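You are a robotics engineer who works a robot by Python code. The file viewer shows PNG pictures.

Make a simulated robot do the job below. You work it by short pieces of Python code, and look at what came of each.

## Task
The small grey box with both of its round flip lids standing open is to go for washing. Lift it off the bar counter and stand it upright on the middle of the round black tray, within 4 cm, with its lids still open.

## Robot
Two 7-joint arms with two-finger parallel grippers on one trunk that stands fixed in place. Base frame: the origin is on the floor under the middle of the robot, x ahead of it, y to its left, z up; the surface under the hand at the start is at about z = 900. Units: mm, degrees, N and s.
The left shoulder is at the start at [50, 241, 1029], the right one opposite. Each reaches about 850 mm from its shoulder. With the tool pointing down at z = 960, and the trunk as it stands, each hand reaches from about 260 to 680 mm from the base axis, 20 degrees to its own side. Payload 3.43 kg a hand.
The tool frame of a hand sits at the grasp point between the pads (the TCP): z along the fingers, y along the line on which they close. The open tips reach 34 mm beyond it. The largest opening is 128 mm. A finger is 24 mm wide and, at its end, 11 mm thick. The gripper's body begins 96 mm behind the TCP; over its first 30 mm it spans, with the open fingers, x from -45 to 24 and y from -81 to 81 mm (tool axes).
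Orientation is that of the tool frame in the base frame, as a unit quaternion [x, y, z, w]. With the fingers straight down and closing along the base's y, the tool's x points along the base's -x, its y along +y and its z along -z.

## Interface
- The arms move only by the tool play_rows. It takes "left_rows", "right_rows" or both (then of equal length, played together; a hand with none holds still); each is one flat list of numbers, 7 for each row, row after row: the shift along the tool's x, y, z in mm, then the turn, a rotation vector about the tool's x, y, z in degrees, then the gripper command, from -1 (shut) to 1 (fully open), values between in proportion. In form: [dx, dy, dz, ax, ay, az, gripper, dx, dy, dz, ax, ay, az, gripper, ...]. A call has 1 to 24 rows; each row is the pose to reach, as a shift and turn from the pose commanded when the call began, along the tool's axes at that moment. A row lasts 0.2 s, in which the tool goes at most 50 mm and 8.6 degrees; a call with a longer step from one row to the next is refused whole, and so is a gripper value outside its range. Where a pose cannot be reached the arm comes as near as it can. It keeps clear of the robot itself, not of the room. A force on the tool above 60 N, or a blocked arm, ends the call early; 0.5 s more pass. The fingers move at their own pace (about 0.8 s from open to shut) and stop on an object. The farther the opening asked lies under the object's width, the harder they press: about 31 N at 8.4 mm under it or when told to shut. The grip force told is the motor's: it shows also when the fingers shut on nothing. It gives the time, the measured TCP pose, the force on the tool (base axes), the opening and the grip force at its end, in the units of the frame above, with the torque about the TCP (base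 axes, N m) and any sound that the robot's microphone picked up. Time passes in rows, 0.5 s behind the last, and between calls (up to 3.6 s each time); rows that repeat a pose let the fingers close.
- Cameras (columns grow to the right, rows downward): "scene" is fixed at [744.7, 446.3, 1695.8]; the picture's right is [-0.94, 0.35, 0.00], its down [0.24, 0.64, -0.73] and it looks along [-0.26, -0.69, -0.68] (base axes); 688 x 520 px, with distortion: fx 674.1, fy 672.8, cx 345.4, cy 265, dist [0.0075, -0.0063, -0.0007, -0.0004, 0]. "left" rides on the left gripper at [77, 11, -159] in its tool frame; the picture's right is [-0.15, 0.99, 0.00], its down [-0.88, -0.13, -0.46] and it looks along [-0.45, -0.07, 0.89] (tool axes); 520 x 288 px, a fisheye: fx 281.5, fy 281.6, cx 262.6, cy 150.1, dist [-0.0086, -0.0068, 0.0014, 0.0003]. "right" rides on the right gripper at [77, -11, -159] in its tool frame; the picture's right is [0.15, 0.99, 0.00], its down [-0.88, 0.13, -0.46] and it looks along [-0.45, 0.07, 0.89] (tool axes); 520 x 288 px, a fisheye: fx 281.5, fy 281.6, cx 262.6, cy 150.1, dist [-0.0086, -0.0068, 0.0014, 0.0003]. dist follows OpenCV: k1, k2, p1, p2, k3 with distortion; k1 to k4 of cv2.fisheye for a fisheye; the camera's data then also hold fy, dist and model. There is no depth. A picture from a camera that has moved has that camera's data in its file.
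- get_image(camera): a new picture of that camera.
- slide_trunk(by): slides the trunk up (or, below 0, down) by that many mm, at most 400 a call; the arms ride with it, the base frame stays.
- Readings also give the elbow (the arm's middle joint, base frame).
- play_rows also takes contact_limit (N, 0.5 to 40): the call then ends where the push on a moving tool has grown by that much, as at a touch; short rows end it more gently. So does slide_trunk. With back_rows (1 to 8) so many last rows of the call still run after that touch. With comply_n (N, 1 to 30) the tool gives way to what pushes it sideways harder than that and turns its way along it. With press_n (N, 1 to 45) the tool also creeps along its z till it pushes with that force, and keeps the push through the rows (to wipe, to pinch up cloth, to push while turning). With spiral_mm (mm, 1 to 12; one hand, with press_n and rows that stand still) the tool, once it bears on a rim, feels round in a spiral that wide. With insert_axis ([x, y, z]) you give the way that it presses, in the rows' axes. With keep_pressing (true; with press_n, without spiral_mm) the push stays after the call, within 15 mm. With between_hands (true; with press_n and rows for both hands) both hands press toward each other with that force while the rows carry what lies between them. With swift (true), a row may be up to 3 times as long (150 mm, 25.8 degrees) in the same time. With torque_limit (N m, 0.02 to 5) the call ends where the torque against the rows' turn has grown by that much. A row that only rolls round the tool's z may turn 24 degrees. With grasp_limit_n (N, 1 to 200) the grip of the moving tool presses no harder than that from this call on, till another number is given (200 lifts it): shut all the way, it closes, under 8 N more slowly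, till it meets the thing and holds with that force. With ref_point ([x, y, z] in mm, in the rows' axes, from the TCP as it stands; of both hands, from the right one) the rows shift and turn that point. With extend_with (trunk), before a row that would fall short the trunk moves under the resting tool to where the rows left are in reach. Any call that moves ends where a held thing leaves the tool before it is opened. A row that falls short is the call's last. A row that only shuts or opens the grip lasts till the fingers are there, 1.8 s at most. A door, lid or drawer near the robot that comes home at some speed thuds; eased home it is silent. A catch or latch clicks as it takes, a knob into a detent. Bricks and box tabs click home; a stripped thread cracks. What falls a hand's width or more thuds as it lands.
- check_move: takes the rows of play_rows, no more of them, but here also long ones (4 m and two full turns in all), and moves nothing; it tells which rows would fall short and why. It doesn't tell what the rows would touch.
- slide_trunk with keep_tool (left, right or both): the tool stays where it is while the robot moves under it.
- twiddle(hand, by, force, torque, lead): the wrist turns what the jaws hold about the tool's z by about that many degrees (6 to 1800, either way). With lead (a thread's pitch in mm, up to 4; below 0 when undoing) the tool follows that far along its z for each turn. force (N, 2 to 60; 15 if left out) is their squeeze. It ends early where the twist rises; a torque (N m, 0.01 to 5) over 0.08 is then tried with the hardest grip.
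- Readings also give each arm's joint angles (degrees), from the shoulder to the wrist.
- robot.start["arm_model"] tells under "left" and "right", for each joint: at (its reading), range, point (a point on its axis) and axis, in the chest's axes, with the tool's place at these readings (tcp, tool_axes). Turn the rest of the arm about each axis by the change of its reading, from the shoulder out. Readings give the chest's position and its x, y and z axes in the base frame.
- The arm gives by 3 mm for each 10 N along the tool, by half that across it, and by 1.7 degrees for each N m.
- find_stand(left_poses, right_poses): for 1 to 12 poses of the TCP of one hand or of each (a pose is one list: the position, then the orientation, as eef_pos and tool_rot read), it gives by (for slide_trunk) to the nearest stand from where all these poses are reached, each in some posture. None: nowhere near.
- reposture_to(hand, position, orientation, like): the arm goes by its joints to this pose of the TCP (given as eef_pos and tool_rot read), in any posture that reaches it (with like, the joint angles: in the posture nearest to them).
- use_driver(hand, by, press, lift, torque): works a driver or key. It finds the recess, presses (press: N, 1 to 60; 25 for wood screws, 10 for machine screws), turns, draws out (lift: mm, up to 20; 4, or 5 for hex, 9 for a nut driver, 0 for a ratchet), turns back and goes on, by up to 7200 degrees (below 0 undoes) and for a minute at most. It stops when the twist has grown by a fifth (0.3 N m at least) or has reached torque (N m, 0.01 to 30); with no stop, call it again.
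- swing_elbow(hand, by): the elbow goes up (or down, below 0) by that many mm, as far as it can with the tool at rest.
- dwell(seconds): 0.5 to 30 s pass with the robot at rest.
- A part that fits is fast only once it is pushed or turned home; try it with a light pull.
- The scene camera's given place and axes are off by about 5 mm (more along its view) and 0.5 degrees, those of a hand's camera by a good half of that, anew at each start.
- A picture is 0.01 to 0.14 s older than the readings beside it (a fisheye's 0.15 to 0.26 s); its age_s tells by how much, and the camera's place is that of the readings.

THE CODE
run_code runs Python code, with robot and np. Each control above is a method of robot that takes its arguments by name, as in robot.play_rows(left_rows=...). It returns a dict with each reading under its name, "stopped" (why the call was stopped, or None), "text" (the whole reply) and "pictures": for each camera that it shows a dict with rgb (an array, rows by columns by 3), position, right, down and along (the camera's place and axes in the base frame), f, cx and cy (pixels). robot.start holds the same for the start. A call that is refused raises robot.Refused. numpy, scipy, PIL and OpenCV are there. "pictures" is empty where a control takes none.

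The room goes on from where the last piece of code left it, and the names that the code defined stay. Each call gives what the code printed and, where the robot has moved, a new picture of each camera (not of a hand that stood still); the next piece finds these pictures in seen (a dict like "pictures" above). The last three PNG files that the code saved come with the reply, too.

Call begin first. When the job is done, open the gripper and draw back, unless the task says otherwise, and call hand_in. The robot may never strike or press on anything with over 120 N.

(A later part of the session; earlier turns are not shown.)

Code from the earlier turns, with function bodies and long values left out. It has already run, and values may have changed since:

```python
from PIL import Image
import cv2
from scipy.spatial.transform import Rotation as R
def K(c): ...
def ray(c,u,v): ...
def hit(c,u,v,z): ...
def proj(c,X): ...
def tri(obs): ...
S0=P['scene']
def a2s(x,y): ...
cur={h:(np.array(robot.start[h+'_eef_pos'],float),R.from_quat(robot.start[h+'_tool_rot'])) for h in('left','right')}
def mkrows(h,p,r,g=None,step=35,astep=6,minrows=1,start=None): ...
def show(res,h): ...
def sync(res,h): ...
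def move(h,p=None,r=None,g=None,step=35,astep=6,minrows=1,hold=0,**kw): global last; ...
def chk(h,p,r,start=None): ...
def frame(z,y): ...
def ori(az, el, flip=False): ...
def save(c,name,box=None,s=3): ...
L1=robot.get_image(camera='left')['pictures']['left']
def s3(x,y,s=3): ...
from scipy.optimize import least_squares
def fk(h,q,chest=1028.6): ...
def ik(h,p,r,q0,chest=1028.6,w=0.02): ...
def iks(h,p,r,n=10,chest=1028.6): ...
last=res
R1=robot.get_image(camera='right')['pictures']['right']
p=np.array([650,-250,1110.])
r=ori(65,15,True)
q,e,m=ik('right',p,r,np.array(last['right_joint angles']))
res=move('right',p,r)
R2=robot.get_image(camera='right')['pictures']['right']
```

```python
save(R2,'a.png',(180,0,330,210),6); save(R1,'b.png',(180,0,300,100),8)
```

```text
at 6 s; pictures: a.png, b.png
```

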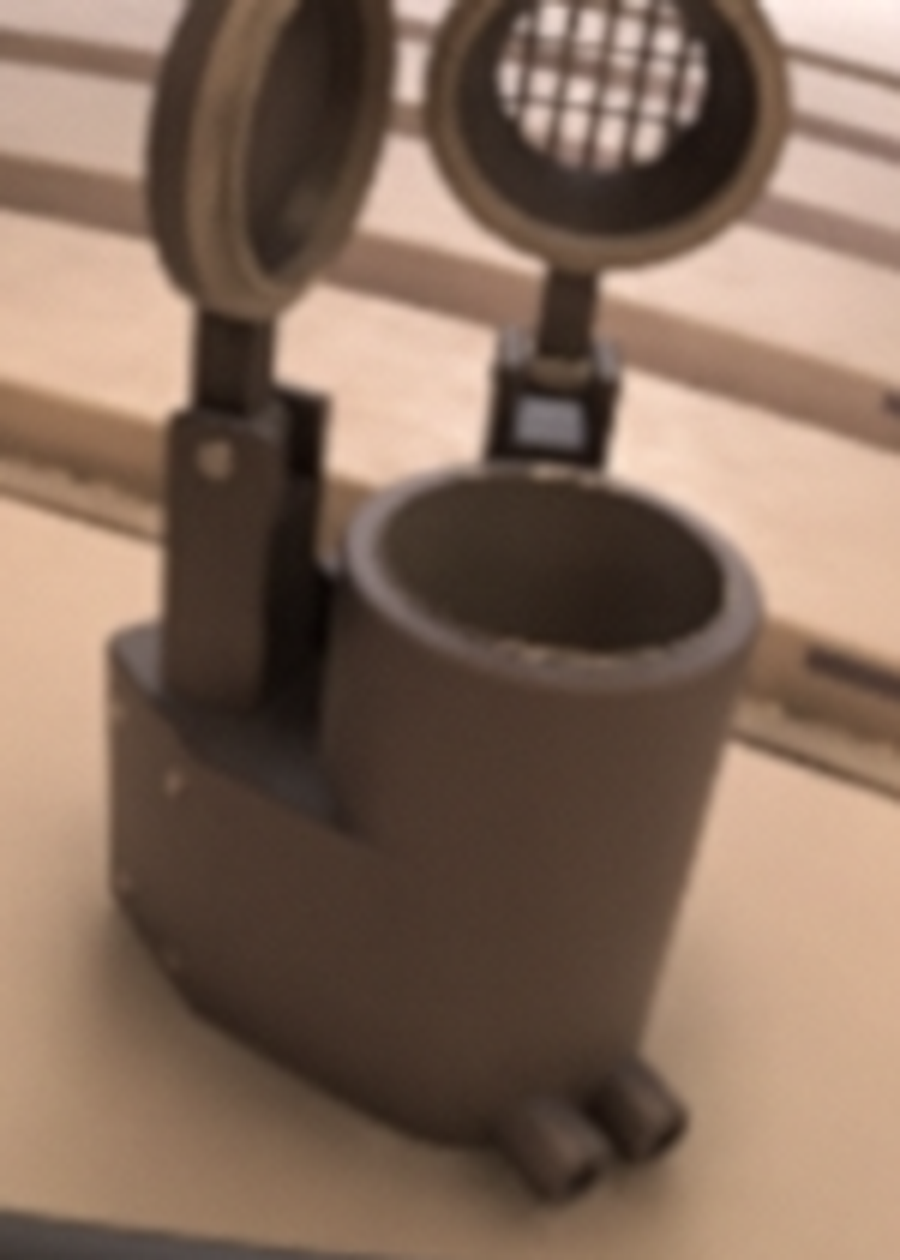

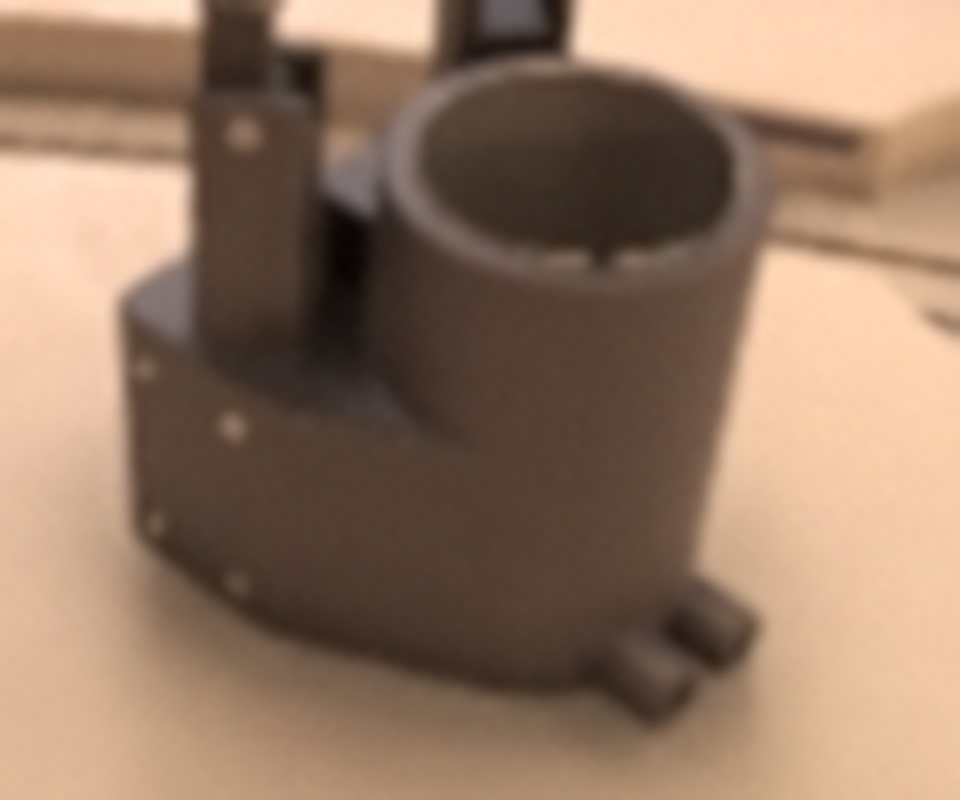

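```python
r2=lambda x,y:(180+(x+.5)/6-.5,(y+.5)/6-.5)
r1=lambda x,y:(180+(x+.5)/8-.5,(y+.5)/8-.5)
l1=lambda x,y:(190+(839-x+.5)/6-.5,40+(1199-y+.5)/6-.5)
for n,o in dict(pin=[(R2,*r2(214,458)),(R1,*r1(242,132)),(L1,*l1(440,555))],
  scr_tr=[(R2,*r2(174,780)),(R1,*r1(232,426)),(L1,*l1(504,826))],
  scr_tl=[(R2,*r2(120,712)),(R1,*r1(144,368)),(L1,*l1(402,869))],
  scr_br=[(R2,*r2(174,960)),(R1,*r1(236,583)),(L1,*l1(514,980))],
  scr_bl=[(R2,*r2(126,882)),(R1,*r1(155,523)),(L1,*l1(416,1021))],
  knee=[(R2,*r2(192,1010)),(R1,*r1(270,630)),(L1,*l1(545,995))],
  corner=[(R2,*r2(112,895)),(R1,*r1(135,540)),(L1,*l1(375,1062))],
  ctop=[(R2,*r2(110,645)),(R1,*r1(120,303)),(L1,*l1(340,845))],
  noz1=[(R2,*r2(580,1180)),(R1,*r1(675,700))],noz2=[(R2,*r2(668,1138)),(R1,*r1(738,645))]).items(): print(n,*tri(o))
def circfit(obs,x0):
    def f(x):
        o=[]
        for c,u,v in obs:
            X=hit(c,u,v,x[2]);o.append(np.hypot(X[0]-x[0],X[1]-x[1])-x[3])
        return o
    s=least_squares(f,x0);return s.x,np.array(s.fun)
obs=[(R2,*r2(*p)) for p in [(345,545),(420,470),(540,458),(680,505),(765,605),(720,668),(600,692),(450,655)]]+[(R1,*r1(*p)) for p in [(385,160),(450,78),(550,58),(690,90),(770,185),(720,262),(600,290),(460,255)]]+[(L1,*l1(*p)) for p in [(662,455),(540,397),(610,410),(630,505),(520,535)]]
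print(circfit(obs,[725,-95,1050,40]))
obs=[(R2,*r2(*p)) for p in [(378,545),(440,485),(540,473),(660,510),(728,590),(690,640),(600,655),(450,620)]]+[(R1,*r1(*p)) for p in [(415,160),(470,90),(550,73),(680,105),(738,180),(700,238),(600,258),(470,228)]]
print(circfit(obs,[725,-95,1050,40]))
for p in [(165,690),(215,712),(262,708),(110,645),(185,748),(360,835)]: print(p,hit(R2,*r2(*p),987))
for p in [(305,752),(405,757),(425,680),(640,635),(568,615),(685,575)]: print(p,hit(S0,*a2s(*p),987))
```

```text
pin [ 671.5  -60.7 1058.9] [array([ 1.2, -2.1]), array([-0.4,  1.5]), array([-0.1, -0.2])]
scr_tr [662.2 -69.3 980. ] [array([ 0.4, -1.8]), array([0.1, 1.2]), array([-0. , -0.1])]
scr_tl [656.1 -39.1 979.9] [array([ 0.4, -2.2]), array([0.2, 1.6]), array([ 0.1, -0.1])]
scr_br [662.4 -69.6 923.1] [array([-0. , -2.4]), array([0.6, 1.4]), array([-0.1, -0.3])]
scr_bl [657.1 -38.6 923.6] [array([-0.1, -2.2]), array([0.6, 1.5]), array([ 0.1, -0.2])]
knee [665.  -79.3 912.1] [array([ 0.2, -1.6]), array([0.1, 1.3]), array([0.1, 0.2])]
corner [656.9 -26.7 909.2] [array([ 0.5, -2.6]), array([0.6, 0.9]), array([-0.8, -1.2])]
ctop [657.8 -24.7 990.6] [array([ 1.1, -2.6]), array([-0.1,  1.7]), array([-0.2, -0.4])]
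noz1 [ 742.6 -153.5  903.9] [array([ 0.1, -0.6]), array([0.1, 0.4])]
noz2 [ 772.  -146.1  900.8] [array([ 0.1, -0.4]), array([0. , 0.3])]
(array([ 736.1,  -99.5, 1047.3,   45.1]), array([ 1.2, -0.4, -0.1, -3.8, -2.1,  0.3,  3.1,  2.7, -2.4,  1.8,  3.2,
        1.9, -0.2, -0.8, -1.2, -3.4,  0.3, -0. ,  0.1,  0.7, -0.9]))
(array([ 739.3,  -94.3, 1044.6,   37.3]), array([ 3.2, -0.3, -0.7, -2.9, -2. , -0.4,  0.5,  2.4, -2.1,  0.6,  2.1,
        1.7,  1.6,  1.1, -1.8, -3.1]))
(165, 690) [664.7 -47.5 987. ]
(215, 712) [674.1 -58.8 987. ]
(262, 708) [685.5 -59.7 987. ]
(110, 645) [655.9 -25.9 987. ]
(185, 748) [663.8 -70.6 987. ]
(360, 835) [ 693.1 -109.   987. ]
(305, 752) [781.4 -26.6 987. ]
(405, 757) [754.1 -14.5 987. ]
(425, 680) [743.2 -38.4 987. ]
(640, 635) [678.2 -30.9 987. ]
(568, 615) [697.1 -45.7 987. ]
(685, 575) [659.3 -47.2 987. ]
at 6 s; pictures: none, as the robot has not moved
```

```python
pA=np.array([520,-480,1170.]);rA=ori(20,15,True)
qa,e,m=ik('right',pA,rA,np.array(last['right_joint angles']));print(qa,e,m,fk('right',qa)[2][3])
qb,e,m=ik('right',pA,rA,np.array([80,75,-70,85,-60,40,-30.]));print(qb,e,m,fk('right',qb)[2][3])
for t in np.linspace(0,1,7):
    pp,rr,pts=fk('right',qa+(qb-qa)*t);print(pp,pts[3],pts[5])
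chk('right',pA,rA)
```

```text
[ 13.6 134.  -22.3  91.4  21.6  35.6 -74.9] 0.02130117469085779 13.010385280181538 [  18.6 -469.4 1236.9]
[ 95.1  88.7 -56.   91.4 -69.1  56.3 -15.7] 0.005639992538128708 52.64223261523402 [  72.5 -550.7 1041.8]
[ 520. -480. 1170.] [  18.6 -469.4 1236.9] [ 305.8 -558.  1231.2]
[ 484.2 -508.8 1167.2] [ -14.9 -496.1 1193.8] [ 269.3 -590.1 1221.1]
[ 465.1 -522.7 1152.8] [ -28.8 -517.9 1145.6] [ 251.5 -609.4 1203.7]
[ 463.4 -523.3 1137.5] [ -23.1 -534.5 1100.2] [ 252.4 -615.5 1189.1]
[ 476.  -513.7 1130.7] [  -0.5 -545.5 1064.4] [ 267.1 -608.5 1185.9]
[ 497.3 -497.9 1139.8] [  33.6 -551.  1044. ] [ 288.  -589.  1199.5]
[ 520. -480. 1170.] [  72.5 -550.7 1041.8] [ 305.8 -558.  1231.2]
every row is in reach
at 6 s; pictures: scene
```

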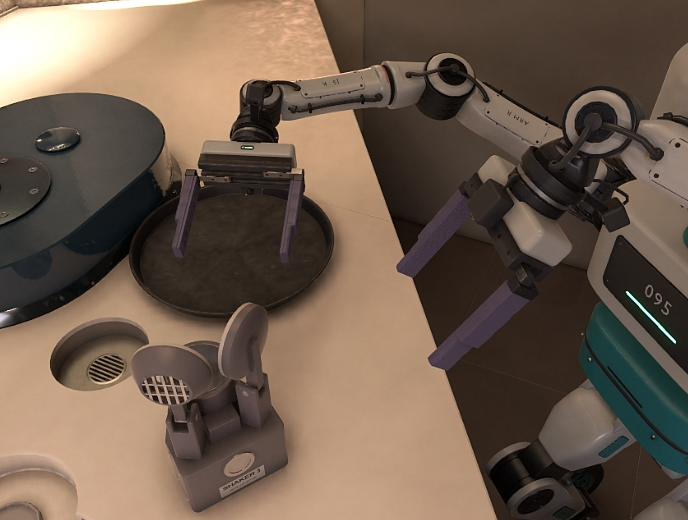

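```python
res=move('right',pA,rA)
try:
    res=robot.reposture_to(hand='right',position=pA.tolist(),orientation=rA.as_quat().tolist(),like=qb.tolist());last=res
    show(res,'right')
except robot.Refused as e: print(e)
R3=robot.get_image(camera='right')['pictures']['right'];save(R3,'a.png')
```

```text
t 8.6 stop None right [ 518.9 -481.2 1171.3] [0.781, 0.139, 0.599, -0.106] F [ 0.   0.1 -1.3] T [-0.03, 0.01, 0.03] w 128.1 gf 0.1 J [23.1, 115.5, -10.3, 90.8, -25.0, 37.2, -41.1] el [14.8, -519.8, 1155.0]
t 9.6 stop None right [ 520.6 -480.7 1170.2] [0.782, 0.137, 0.599, -0.105] F [ 0.3 -0.4 -0.2] T [0.02, -0.01, -0.05] w 128.1 gf 0.1 J [20.4, 121.8, -14.6, 91.5, -10.4, 34.1, -51.5] el [13.7, -508.4, 1184.1]
at 10 s; pictures: scene, right, a.png
```

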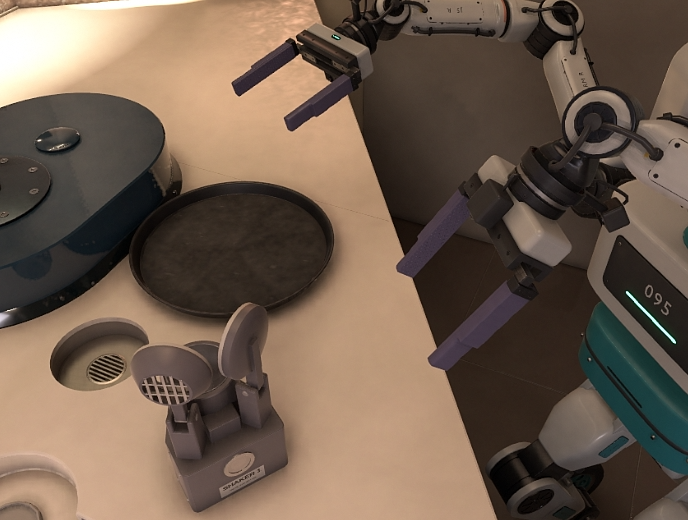

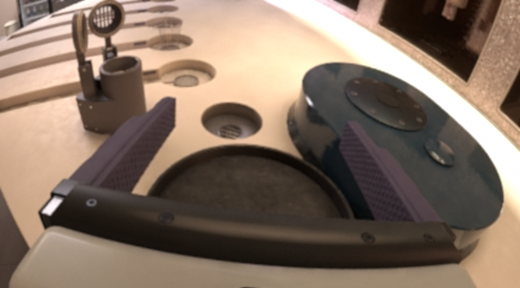

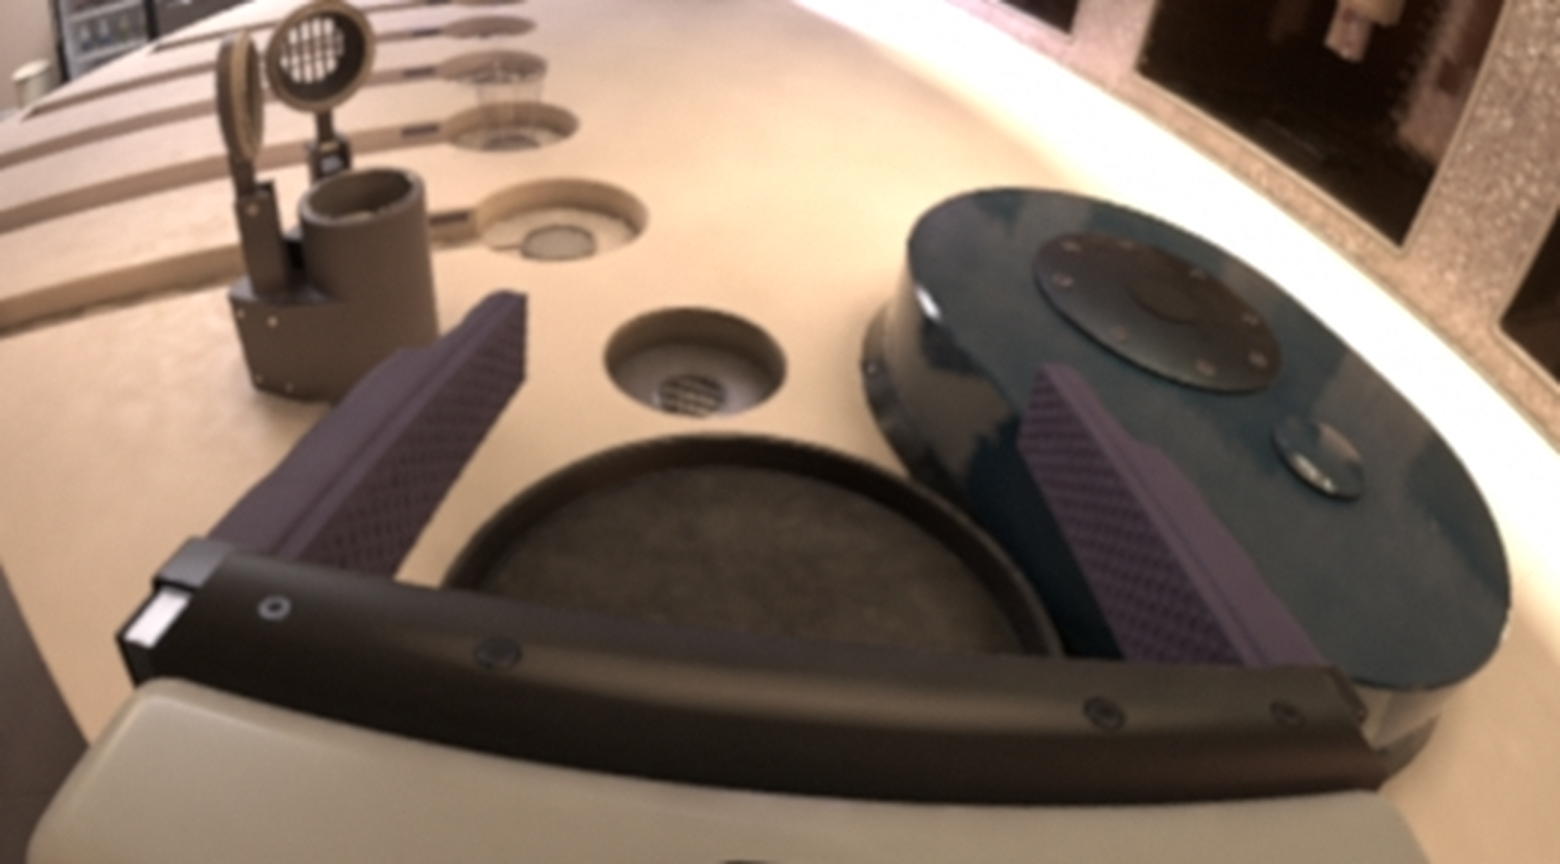

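```python
res=robot.swing_elbow(hand='right',by=-160);last=res;show(res,'right');print(res['text'][:300])
```

```text
t 11.9 stop None right [ 520.3 -478.7 1169.1] [0.782, 0.138, 0.599, -0.106] F [ 0.4  0.7 -0.3] T [0.01, -0.05, 0.01] w 128.1 gf 0.1 J [17.9, 92.9, 17.7, 91.7, -65.1, 53.0, -17.1] el [61.7, -549.7, 1054.1]
time_s: 11.9
left_eef_pos: [479.7, 0.3, 1169.6]
left_tool_rot: [0.084, 0.951, -0.025, 0.297]
left_wrist_force: [0.1, -0.1, 0.2]
left_ft_torque: [-0.02, -0.01, 0.0]
left_width: 127.9
left_gripper_force: 0.1
left_joint angles: [152.2, 10.1, -110.3, 78.5, 122.9, -77.4, 52.5]
left_elbow: [202.4, 277.4,
at 12 s; pictures: scene
```

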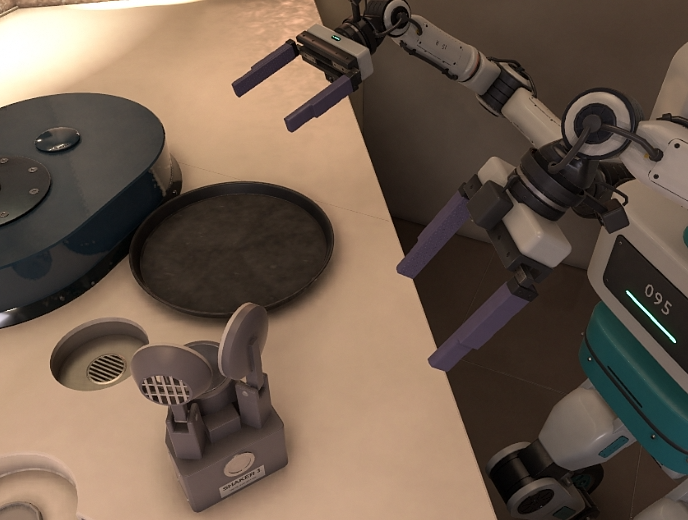

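```python
res=robot.swing_elbow(hand='right',by=-80);last=res;show(res,'right')
chk('right',[670,-220,1040],ori(68,15,True))
chk('right',[724,-118,1030],ori(70,15,True))
```

```text
t 13.0 stop None right [ 520.7 -478.5 1170.6] [0.781, 0.138, 0.599, -0.105] F [-0.2  0.5  0.2] T [0.01, 0.04, 0.02] w 128.1 gf 0.1 J [14.2, 92.3, 21.9, 91.7, -65.8, 53.5, -16.8] el [61.2, -550.5, 1054.9]
every row is in reach
right hand would fall short: row 8 (row 8: joint 1, 2 at its end (1 is at the shoulder); short by 50.0 mm and 6.0 degrees; another posture of the arm reaches the last pose; with extend_with the robot looks for a place from which the rows are in reach)
at 13 s; pictures: scene
```

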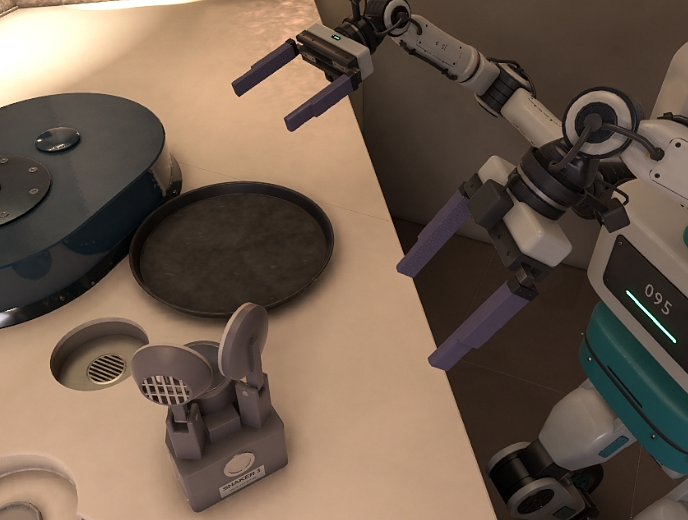

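```python
pB=np.array([560,-400,1120.]);rB=ori(30,15,True)
qb,e,m=ik('right',pB,rB,np.array([65,60,-40,85,-80,50,-20.]));print(qb,e,m,fk('right',qb)[2][3])
qa=np.array(last['right_joint angles'])
for t in np.linspace(0,1,5):
    pp,rr,pts=fk('right',qa+(qb-qa)*t);print(pp,pts[3],pts[5])
try:
    res=robot.reposture_to(hand='right',position=pB.tolist(),orientation=rB.as_quat().tolist(),like=qb.tolist());last=res
    show(res,'right');cur['right']=(pB,rB)
    chk('right',[724,-118,1030],ori(70,15,True))
except robot.Refused as e: print(e)
```

```text
[ 65.2  80.8 -32.7  94.9 -68.4  51.  -19.9] 0.0050490507549390325 49.130044709761535 [ 111.7 -545.4 1018.6]
[ 520.  -479.7 1168.1] [  63.1 -550.6 1052.5] [ 305.8 -557.1 1229.8]
[ 526.  -475.7 1150.2] [  67.8 -551.1 1037.4] [ 313.4 -558.5 1210.5]
[ 536.1 -459.8 1135.5] [  78.4 -550.5 1025.5] [ 326.9 -551.5 1194.7]
[ 548.2 -433.7 1125.3] [  93.7 -548.5 1018.8] [ 344.2 -536.3 1184.6]
[ 560. -400. 1120.] [ 111.7 -545.4 1018.6] [ 362.6 -514.  1181.2]
t 15.3 stop None right [ 559.7 -398.8 1119.8] [0.766, 0.203, 0.589, -0.157] F [ 0.3 -0.3  0.9] T [-0.03, -0.04, 0.0] w 128.1 gf 0.1 J [61.6, 80.8, -29.5, 95.5, -68.9, 50.4, -19.6] el [108.4, -544.3, 1018.5]
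every row is in reach
at 15 s; pictures: scene, right
```

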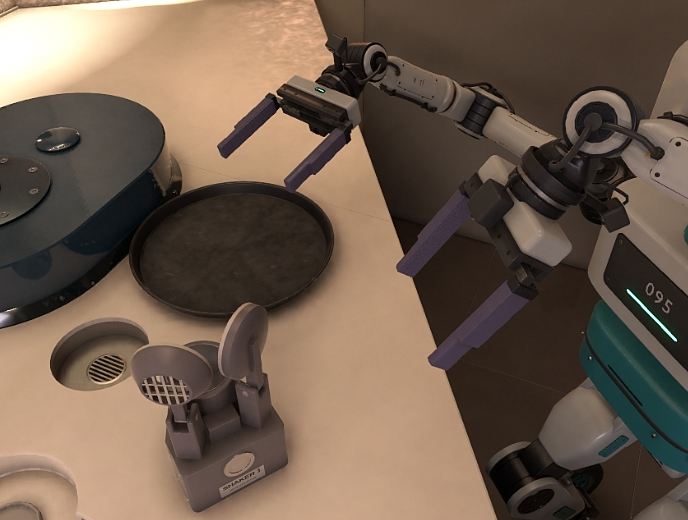

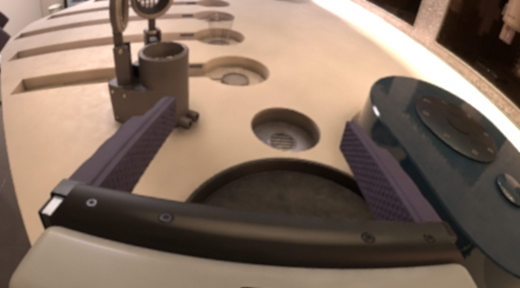

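```python
res=robot.slide_trunk(by=50);last=res
for h in cur: cur[h]=(cur[h][0]+[0,0,50],cur[h][1]);show(res,h)
C=np.array([733,-98,1028.])
rG=ori(72,15,True);zG=rG.apply([0,0,1])
for az in (70,72,75):
    rr=ori(az,15,True);q,e,m=ik('right',C-20*rr.apply([0,0,1]),rr,np.array([80,25,-45,40,-70,60,-50.]),1078.6);print(az,q,e)
pre=C-140*zG;print(pre)
chk('right',pre,rG)
```

```text
t 16.5 stop None left [ 479.8   -0.3 1220.6] [0.083, 0.95, -0.027, 0.299] F [0.2 0.  0. ] T [-0.02, 0.01, 0.01] w 127.9 gf 0.1 J [152.4, 10.2, -110.5, 78.8, 123.0, -77.0, 52.6] el [200.8, 276.8, 1348.0]
t 16.5 stop None right [ 560.  -399.4 1169.2] [0.766, 0.203, 0.59, -0.157] F [-0.5  0.8  0.4] T [0.02, -0.02, 0.0] w 128.1 gf 0.0 J [62.9, 81.0, -30.8, 95.4, -68.7, 50.4, -19.6] el [110.6, -544.7, 1068.4]
70 [ 82.7  16.3 -41.4  23.6 -65.   74.  -74.5] 0.025339600740697278
72 [ 88.5  11.2 -41.    7.8 -64.8  79.4 -82.5] 1.949396680454536
75 [ 88.8  11.4 -45.1   7.6 -60.3  80.9 -83.6] 11.864340097802037
[ 691.2 -226.6 1064.2]
every row is in reach
at 17 s; pictures: scene, right, left
```

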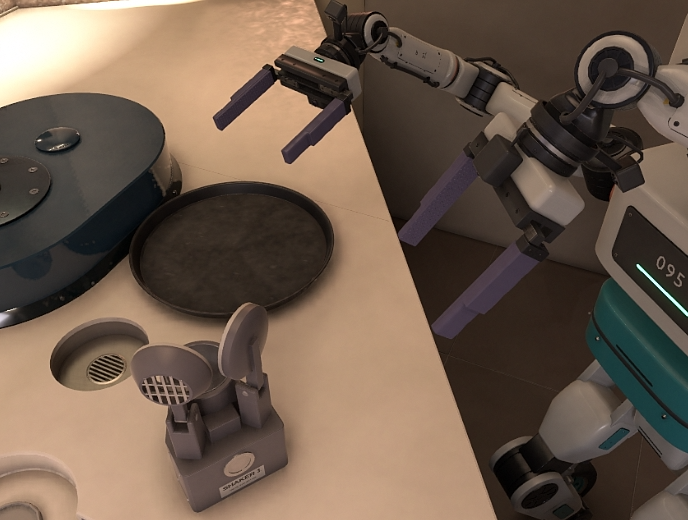

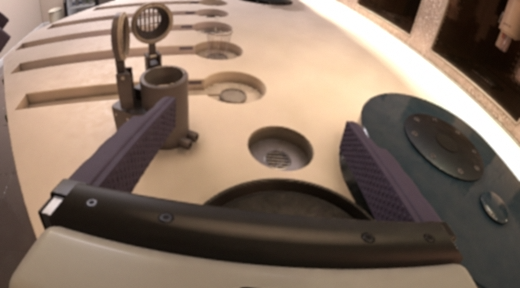

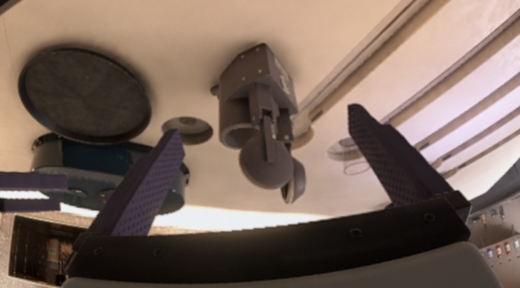

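```python
L2=seen['left'];R4=seen['right']
rG=ori(69,15,True);zG=rG.apply([0,0,1]);pre=C-125*zG;print(pre)
res=move('right',pre,rG,step=25,astep=4)
R5=robot.get_image(camera='right')['pictures']['right'];save(R5,'a.png',(160,0,380,220),5)
```

```text
[ 689.7 -210.7 1060.4]
t 19.2 stop None right [ 689.8 -211.3 1060.9] [0.654, 0.449, 0.501, -0.346] F [-0.4 -0.4  0.9] T [-0.01, -0.02, -0.03] w 128.1 gf 0.1 J [78.7, 30.9, -38.6, 38.7, -63.4, 79.1, -67.7] el [322.1, -390.2, 1040.7]
at 19 s; pictures: scene, right, a.png
```

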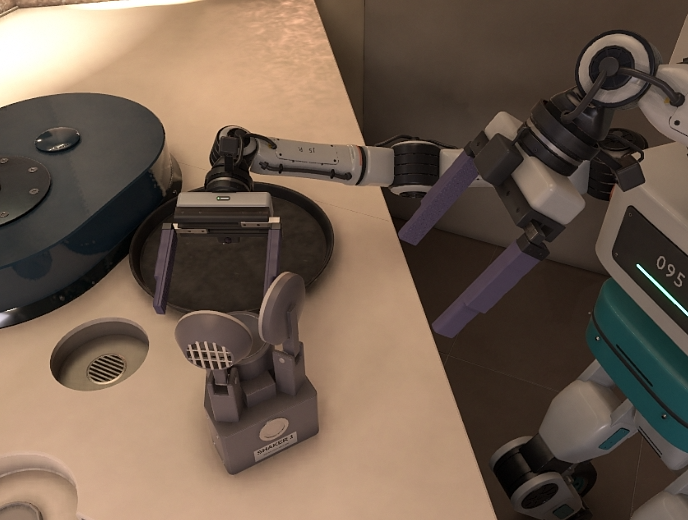

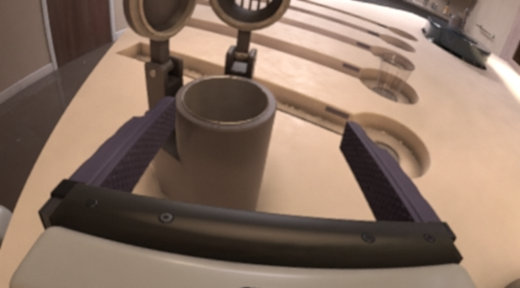

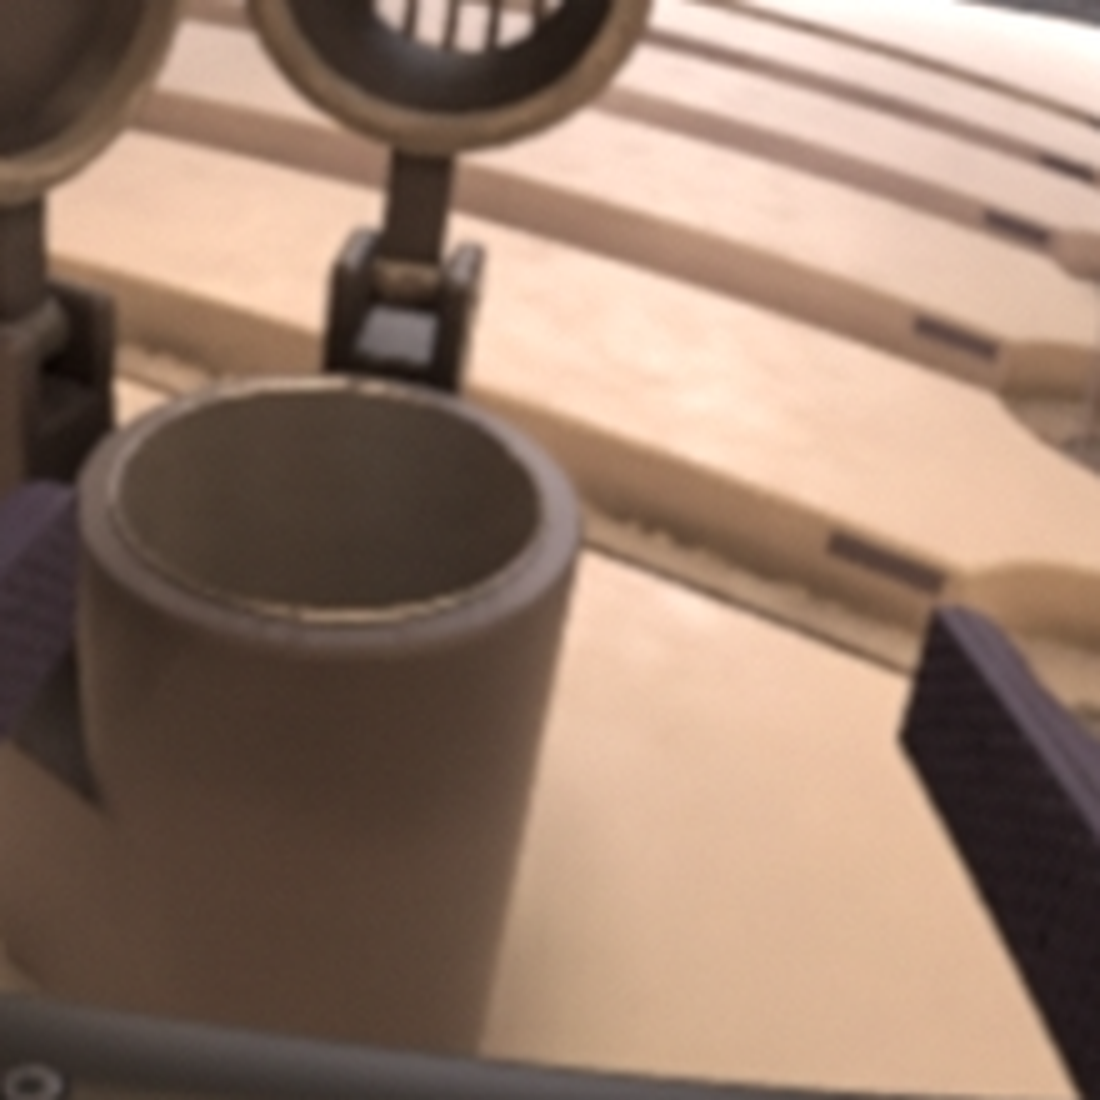

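```python
print(last['text'])
S1=seen['scene']
res=robot.dwell(seconds=2);print(res['text'][-400:])
S2=robot.get_image(camera='scene')['pictures']['scene']
L3=robot.get_image(camera='left')['pictures']['left']
R6=robot.get_image(camera='right')['pictures']['right']
print(np.abs(S1['rgb'].astype(int)-S2['rgb'])[260:480,160:330].mean(),np.abs(R5['rgb'].astype(int)-R6['rgb']).mean())
save(S2,'a.png',(130,240,360,490),4)
Image.fromarray(L3['rgb']).crop((140,20,330,230)).resize((950,1050),Image.BICUBIC).rotate(180).save('b.png')
save(R6,'c.png',(110,0,310,220),5)
```

```text
time_s: 19.2
left_eef_pos: [480.8, -1.1, 1222.1]
left_tool_rot: [0.083, 0.95, -0.027, 0.299]
left_wrist_force: [-0.3, -0.1, 0.5]
left_ft_torque: [0.01, 0.01, 0.01]
left_width: 127.9
left_gripper_force: 0.1
left_joint angles: [152.5, 10.1, -110.5, 78.8, 123.0, -77.0, 52.6]
left_elbow: [200.8, 276.8, 1348.0]
right_eef_pos: [689.8, -211.3, 1060.9]
right_tool_rot: [0.654, 0.449, 0.501, -0.346]
right_wrist_force: [-0.4, -0.4, 0.9]
right_ft_torque: [-0.01, -0.02, -0.03]
right_width: 128.1
right_gripper_force: 0.1
right_joint angles: [78.7, 30.9, -38.6, 38.7, -63.4, 79.1, -67.7]
right_elbow: [322.1, -390.2, 1040.7]
right joints allow a turn about the tool's z of: [250.0, -100.0]
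trunk travel left (down, up): [-251.0, 150.0]
chest position: [-0.8, 0.4, 1080.7]
chest axes: [[1.0, 0.0, 0.0002], [0.0, 1.0, 0.0003], [-0.0002, -0.0003, 1.0]]
rist_force: [-0.2, -0.1, 0.6]
right_mean force: [-0.02, -0.14, -0.06]
right_ft_torque: [-0.02, -0.02, 0.01]
right_width: 128.1
right_gripper_force: 0.1
right_joint angles: [78.5, 31.0, -38.7, 39.1, -63.5, 78.9, -67.4]
right_elbow: [318.3, -390.1, 1042.6]
trunk travel left (down, up): [-251.0, 150.0]
chest position: [-0.6, 0.6, 1080.7]
chest axes: [[1.0, 0.0, 0.0], [0.0, 1.0, 0.0], [0.0, 0.0, 1.0]]
1.2439304812834224 5.82619301994302
at 21 s; pictures: scene, a.png, b.png, c.png
```

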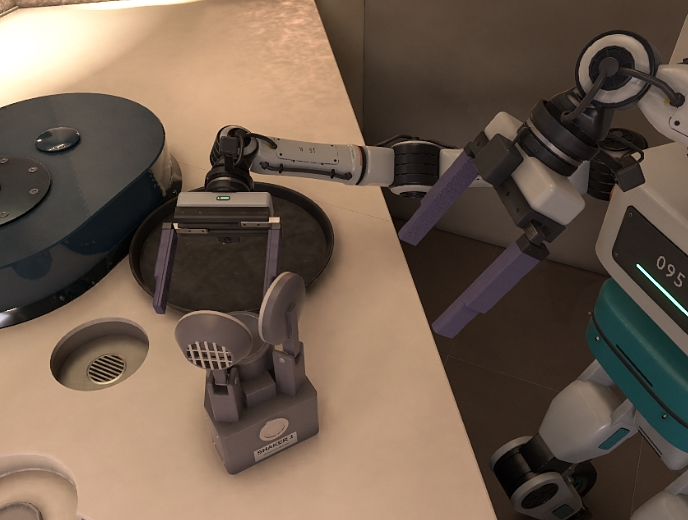

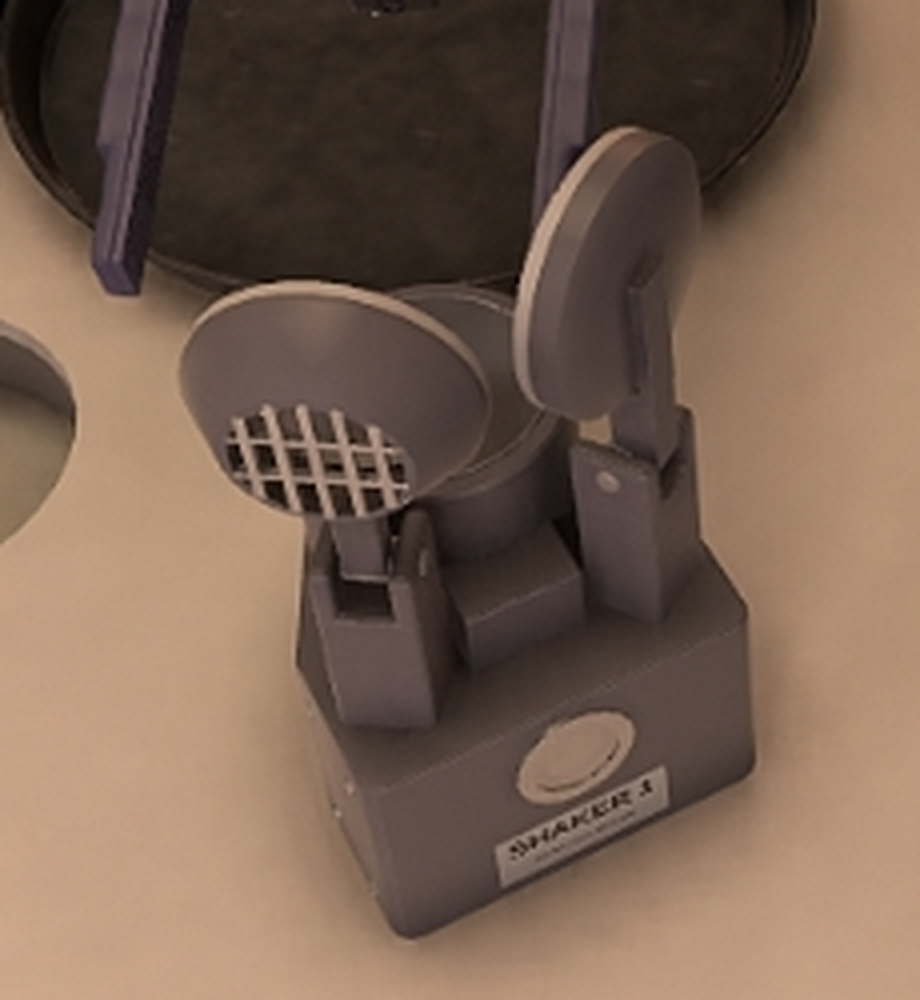

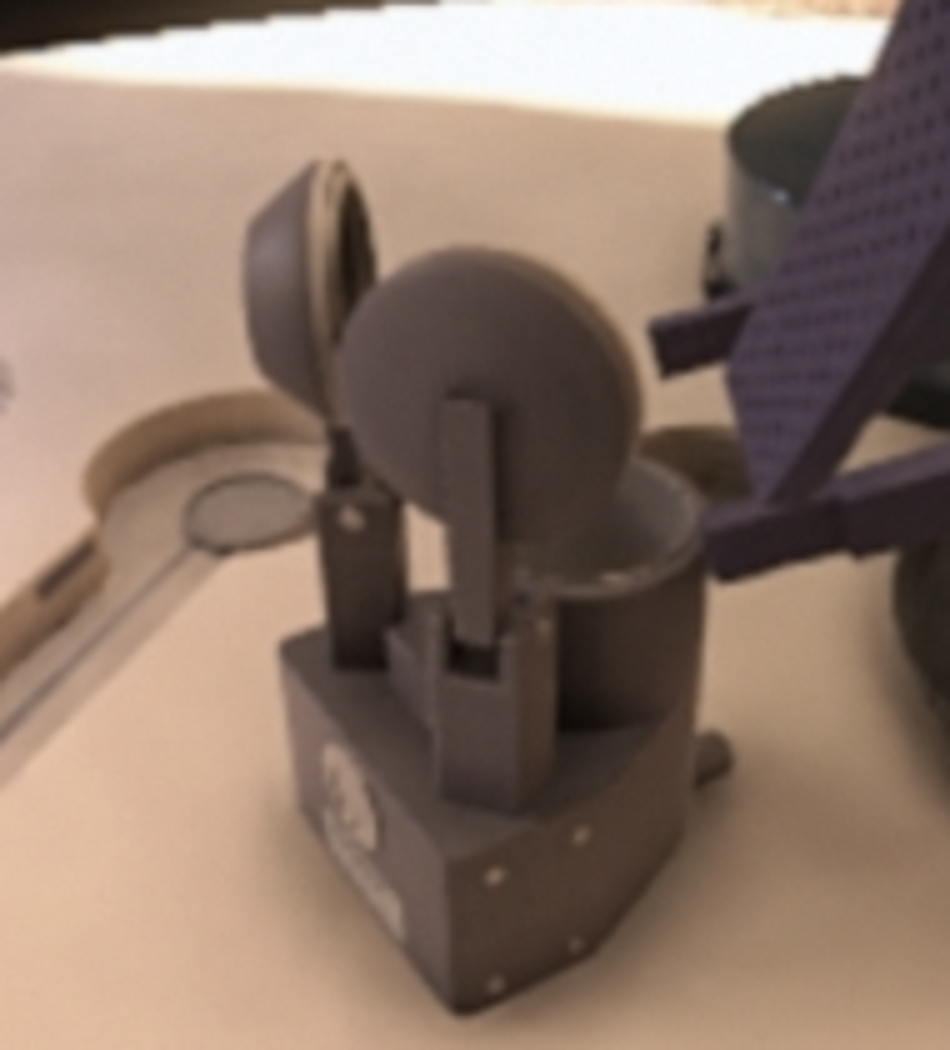

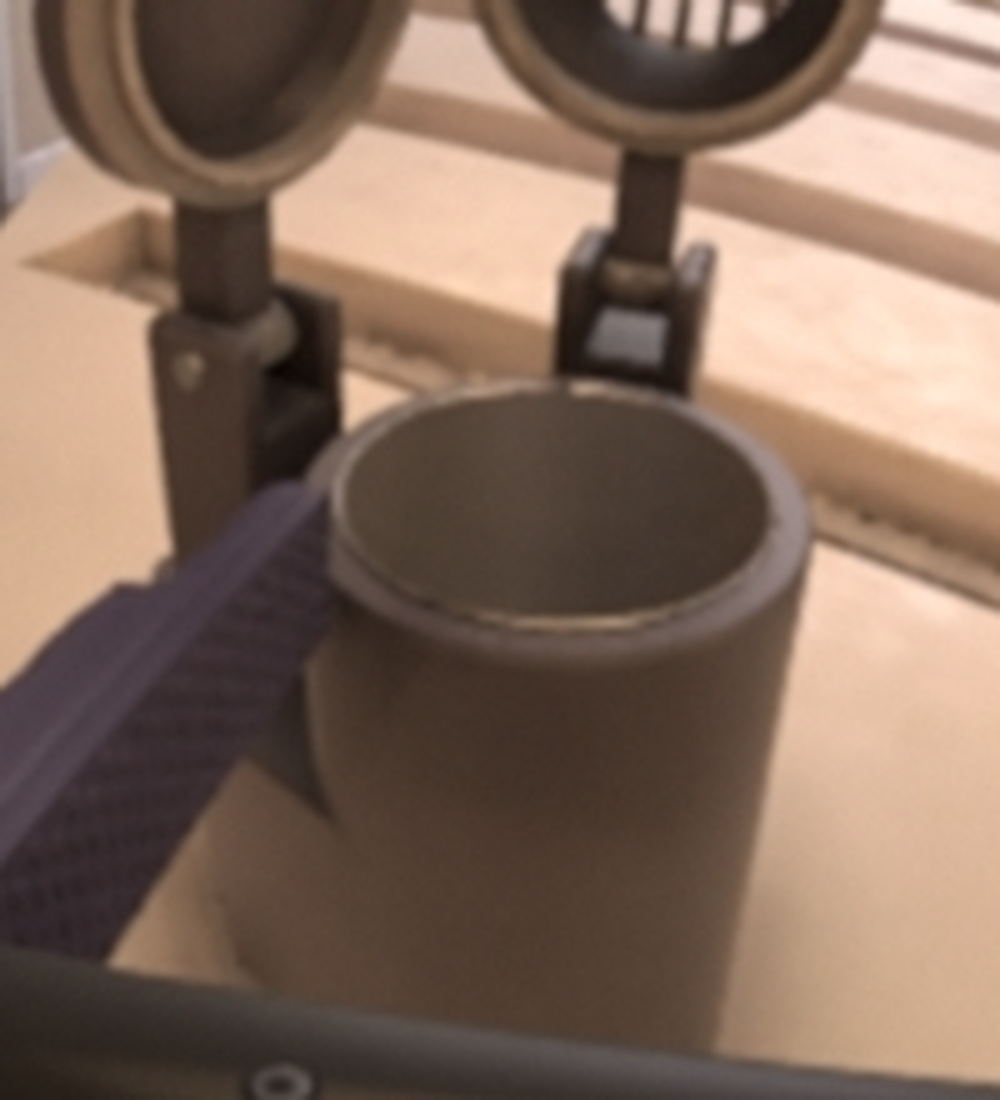

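```python
s2=lambda x,y:(130+(x+.5)/4-.5,240+(y+.5)/4-.5)
l3=lambda x,y:(140+(949-x+.5)/5-.5,20+(1049-y+.5)/5-.5)
r6=lambda x,y:(110+(x+.5)/5-.5,(y+.5)/5-.5)
pR=np.array(res['right_eef_pos']);rR=R.from_quat(res['right_tool_rot'])
tips=[(12,-64,34),(-12,-64,34),(12,64,34),(-12,64,34)]
print(proj(R6,[pR+rR.apply(t) for t in tips]),[s3(*p) for p in [(525,294),(526,378),(1043,366),(1020,440)]])
print((proj(S2,[pR+rR.apply(t) for t in tips])-[130,240]+.5)*4)
print((np.array([949,1049])-(proj(L3,[pR+rR.apply(t) for t in tips])-[140,20]+.5)*5))
for n,a,b in [('br bottom',(755,772),(460,1015)),('br top',(747,610),(450,860)),('bl top',(378,790),(281,648)),('button',(575,758),(350,795)),('hinge pin L',(425,562),(349,519))]:
    print(n,tri([(S2,*s2(*a)),(L3,*l3(*b))]))
print('pin',tri([(R6,*r6(187,368)),(L3,*l3(544,626))]))
obs=[(R6,*r6(*p)) for p in [(345,505),(400,425),(540,393),(700,420),(770,520),(700,600),(560,622),(400,585)]]
for z in (1045,1050,1055):
    pts=np.array([hit(*o,z) for o in obs])[:,:2]
    A=np.c_[2*pts,np.ones(len(pts))];s=np.linalg.lstsq(A,(pts**2).sum(1),rcond=None)[0];print(z,s[:2],np.sqrt(s[2]+s[:2]@s[:2]))
```

```text
[[178.9  99.1]
 [177.9 129.1]
 [349.7 123. ]
 [341.6 151. ]] [(174.66666666666666, 97.66666666666667), (175.0, 125.66666666666667), (347.3333333333333, 121.66666666666667), (339.6666666666667, 146.33333333333334)]
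[[503.2 279.7]
 [511.9 314.1]
 [106.5 277.3]
 [124.3 311.7]]
[[697.9 519.6]
 [713.2 579.3]
 [648.3 338.5]
 [662.9 390.5]]
br bottom (array([600.5, -51.2, 914. ]), [array([-2.2, -2.8]), array([ 1.8, -2.2])])
br top (array([598.4, -51.6, 998.7]), [array([-0.7, -0.9]), array([ 0.7, -0.8])])
bl top (array([722.5, -32.9, 992.7]), [array([-1. , -1.6]), array([ 0.8, -1. ])])
button (array([661.7, -37.6, 971.7]), [array([-1.4, -2. ]), array([ 1.2, -1.4])])
hinge pin L (array([ 693.9,  -56.1, 1060.7]), [array([-0.4, -0.6]), array([ 0.4, -0.4])])
pin (array([ 619.8,  -92.7, 1057.5]), [array([ 1.4, -1.7]), array([-0.8, -1.1])])
1045 [ 682.1 -130.2] 37.15042252100606
1050 [ 680.2 -137.8] 35.732467462942466
1055 [ 678.2 -145.5] 34.314512404895154
at 21 s; pictures: none, as the robot has not moved
```

```python
def adj(c,x):
    B=np.c_[c['right'],c['down'],c['along']];B2=B@R.from_rotvec(x[:3],degrees=True).as_matrix()
    d=dict(c);d['right'],d['down'],d['along']=B2.T;d['position']=np.array(c['position'])+B@x[3:6];return d
cams=dict(S0=(S0,0),S2=(S2,0),L1=(L1,1),L3=(L3,1),L2=(L2,1),R1=(R1,2),R2=(R2,2),R3=(R3,2),R6=(R6,2))
# box points: old place / new place
bp=dict(
 pin=[('R2',r2(214,458)),('R1',r1(242,132)),('L1',l1(440,555)),('R3',s3(253,210)),('R6',r6(187,368)),('L3',l3(544,626))],
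 scr_tr=[('R2',r2(174,780)),('R1',r1(232,426)),('L1',l1(504,826)),('R3',s3(273,321)),('L3',l3(581,834))],
 scr_tl=[('R2',r2(120,712)),('R1',r1(144,368)),('L1',l1(402,869)),('R3',s3(241,314)),('L3',l3(495,875))],
 scr_br=[('R2',r2(174,960)),('R1',r1(236,583)),('L1',l1(514,980)),('R3',s3(290,386)),('L3',l3(576,943))],
 scr_bl=[('R2',r2(126,882)),('R1',r1(155,523)),('L1',l1(416,1021)),('R3',s3(260,379)),('L3',l3(496,984))],
 pinL=[('S0',a2s(388,588)),('L1',l1(235,456)),('S2',s2(425,562)),('L3',l3(349,519))],
 button=[('S0',a2s(558,778)),('L1',l1(242,797)),('S2',s2(575,758)),('L3',l3(350,795))],
 bltop=[('S0',a2s(345,825)),('L1',l1(165,632)),('S2',s2(378,790)),('L3',l3(281,648))],
 brtop=[('S0',a2s(735,620)),('L1',l1(340,845)),('S2',s2(747,610)),('L3',l3(450,860)),('R1',r1(120,303)),('R2',r2(110,645))],
 brbot=[('S0',a2s(752,780)),('L1',l1(375,1062)),('S2',s2(755,772)),('L3',l3(460,1015)),('R1',r1(135,540)),('R2',r2(112,895))])
new={'S2','L3','R6'}
rimin=[('R6',r6(*p)) for p in [(345,505),(400,425),(540,393),(700,420),(770,520),(700,600),(560,622),(400,585)]]+[('R2',r2(*p)) for p in [(378,545),(440,485),(540,473),(660,510),(728,590),(690,640),(600,655),(450,620)]]+[('R1',r1(*p)) for p in [(415,160),(470,90),(550,73),(680,105),(738,180),(700,238),(600,258),(470,228)]]
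tray=[('S0',(x/2,y/2)) for x,y in [(258,505),(668,470),(480,362),(440,626),(330,403),(610,390),(600,580),(310,590)]]+[('L1',s3(*p)) for p in [(35,305),(190,207),(350,262),(447,390),(310,480),(120,420)]]+[('R3',s3(*p)) for p in [(445,580),(560,468),(730,432),(900,478),(1020,570),(1062,650)]]+[('R1',s3(*p)) for p in [(670,615),(760,482),(930,418),(1010,428)]]
tipobs=[('R6',s3(*p),t) for p,t in zip([(525,294),(526,378),(1043,366),(1020,440)],tips)]+[('S2',s2(112,295),(-12,69,34))]+[('L3',l3(*p),t) for p,t in [((704,515),(12,-70,34)),((718,582),(-12,-74,34)),((650,328),(12,64,34)),((664,378),(-12,64,34))]]
names=list(bp)
X0=np.array([tri([(cams[c][0],*uv) for c,uv in bp[n] if c not in new])[0] for n in names])
piv=np.array([722,-70,0.])
def T(x,X): return R.from_euler('z',x[2],degrees=True).apply(X-piv)+piv+[x[0],x[1],0]
def unpack(x): return x[:18].reshape(3,6),x[18:21],x[21:25],x[25:29],x[29:].reshape(-1,3)
def f(x):
    cx,t,cup,tr,X=unpack(x);cc={k:adj(c,cx[i]) for k,(c,i) in cams.items()};o=[]
    o+=list((cx/np.array([[.5,.5,.5,5,5,8],[.3,.3,.3,3,3,3],[.3,.3,.3,3,3,3]])).ravel())
    for n,Xi in zip(names,X):
        for c,uv in bp[n]: o+=list((proj(cc[c],T(t,Xi) if c in new else Xi)[0]-uv)/(0.8 if n[:2] not in('br','bl') else 1.6))
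    for c,uv in rimin:
        ctr=np.r_[cup[:3]];ctr=T(t,ctr) if c in new else ctr
        o.append((np.linalg.norm(hit(cc[c],*uv,cup[2])-ctr)-cup[3])/1.5)
    for c,uv in tray: o.append((np.linalg.norm(hit(cc[c],*uv,tr[2])-tr[:3])-tr[3])/3)
    for c,uv,tp in tipobs: o+=list((proj(cc[c],pR+rR.apply(tp))[0]-uv)/2)
    return np.array(o)
x0=np.r_[np.zeros(18),-52,-31,0,735,-98,1048,37,615,-460,930,175,X0.ravel()]
s=least_squares(f,x0,loss='soft_l1');cx,t,cup,tr,X=unpack(s.x)
print(cx,t,cup,tr,np.sqrt(np.mean(s.fun**2)))
for n,Xi in zip(names,X): print(n,T(t,Xi))
CUP=T(t,cup[:3]);print('cup',CUP)
```

```text
[[-0.4 -0.2  0.3 -4.3  2.4 16.9]
 [ 0.5 -0.2 -0.3  1.9 -1.8 -3.4]
 [-0.6 -0.5  0.3  3.8  0.1  1.5]] [-53.1 -32.2  -0.7] [ 736.7 -101.5 1044.    36.3] [ 622.5 -455.6  920.5  173.1] 0.7256388560529534
pin [ 620.6  -91.8 1052.2]
scr_tr [ 609.9 -100.7  971.7]
scr_tl [604.4 -69.6 970.8]
scr_br [ 609.6 -101.3  913.8]
scr_bl [604.7 -69.4 913.2]
pinL [ 699.1  -57.5 1052. ]
button [666.6 -39.9 959.7]
bltop [727.4 -33.5 983.4]
brtop [604.5 -55.8 984.5]
brbot [605.3 -55.  897.5]
cup [ 683.2 -133.9 1044. ]
at 21 s; pictures: none, as the robot has not moved
```

```python
CX=cx.copy()
C=np.array([683,-134,1025.])
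rG=ori(78,15,True);zG=rG.apply([0,0,1]);pre=C-95*zG;print(pre)
chk('right',pre,rG)
for d in (95,50,15):
    q,e,m=ik('right',C-d*zG,rG,np.array(last['right_joint angles']),1080);print(q,e)
res=move('right',pre,rG,step=8,astep=2,contact_limit=6)
R7=robot.get_image(camera='right')['pictures']['right']
def overlay(c,i,name,cup,box=None,s=4):
    c2=adj(c,CX[i]);im=cv2.resize(c['rgb'],None,fx=s,fy=s,interpolation=cv2.INTER_CUBIC)
    a=np.radians(np.arange(0,360,10))
    for rad,z in((36.3,cup[2]),(44,cup[2]-2)):
        for u,v in proj(c2,np.c_[cup[0]+rad*np.cos(a),cup[1]+rad*np.sin(a),np.full(len(a),z)]): cv2.circle(im,(int((u+.5)*s),int((v+.5)*s)),2,(0,255,0),-1)
    im=Image.fromarray(im)
    if box: im=im.crop([b*s for b in box])
    im.save(name)
overlay(R7,2,'a.png',CUP,(120,0,400,230))
```

```text
[ 663.9 -223.8 1049.6]
every row is in reach
[ 82.6  28.2 -38.5  25.8 -61.8  92.3 -77.6] 0.014653674952449128
[ 79.7  25.9 -38.9  30.9 -62.   86.8 -75.4] 0.0076775657196855905
[ 78.5  23.1 -39.5  32.3 -62.6  83.1 -74.7] 0.006191038183215679
t 22.9 stop None right [ 663.6 -222.6 1049.8] [0.617, 0.498, 0.473, -0.384] F [ 0.  -0.4 -0.1] T [-0.04, 0.05, -0.04] w 128.1 gf 0.1 J [82.4, 28.4, -38.7, 26.4, -61.5, 92.1, -77.1] el [328.6, -375.4, 1058.7]
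at 23 s; pictures: scene, right, a.png
```

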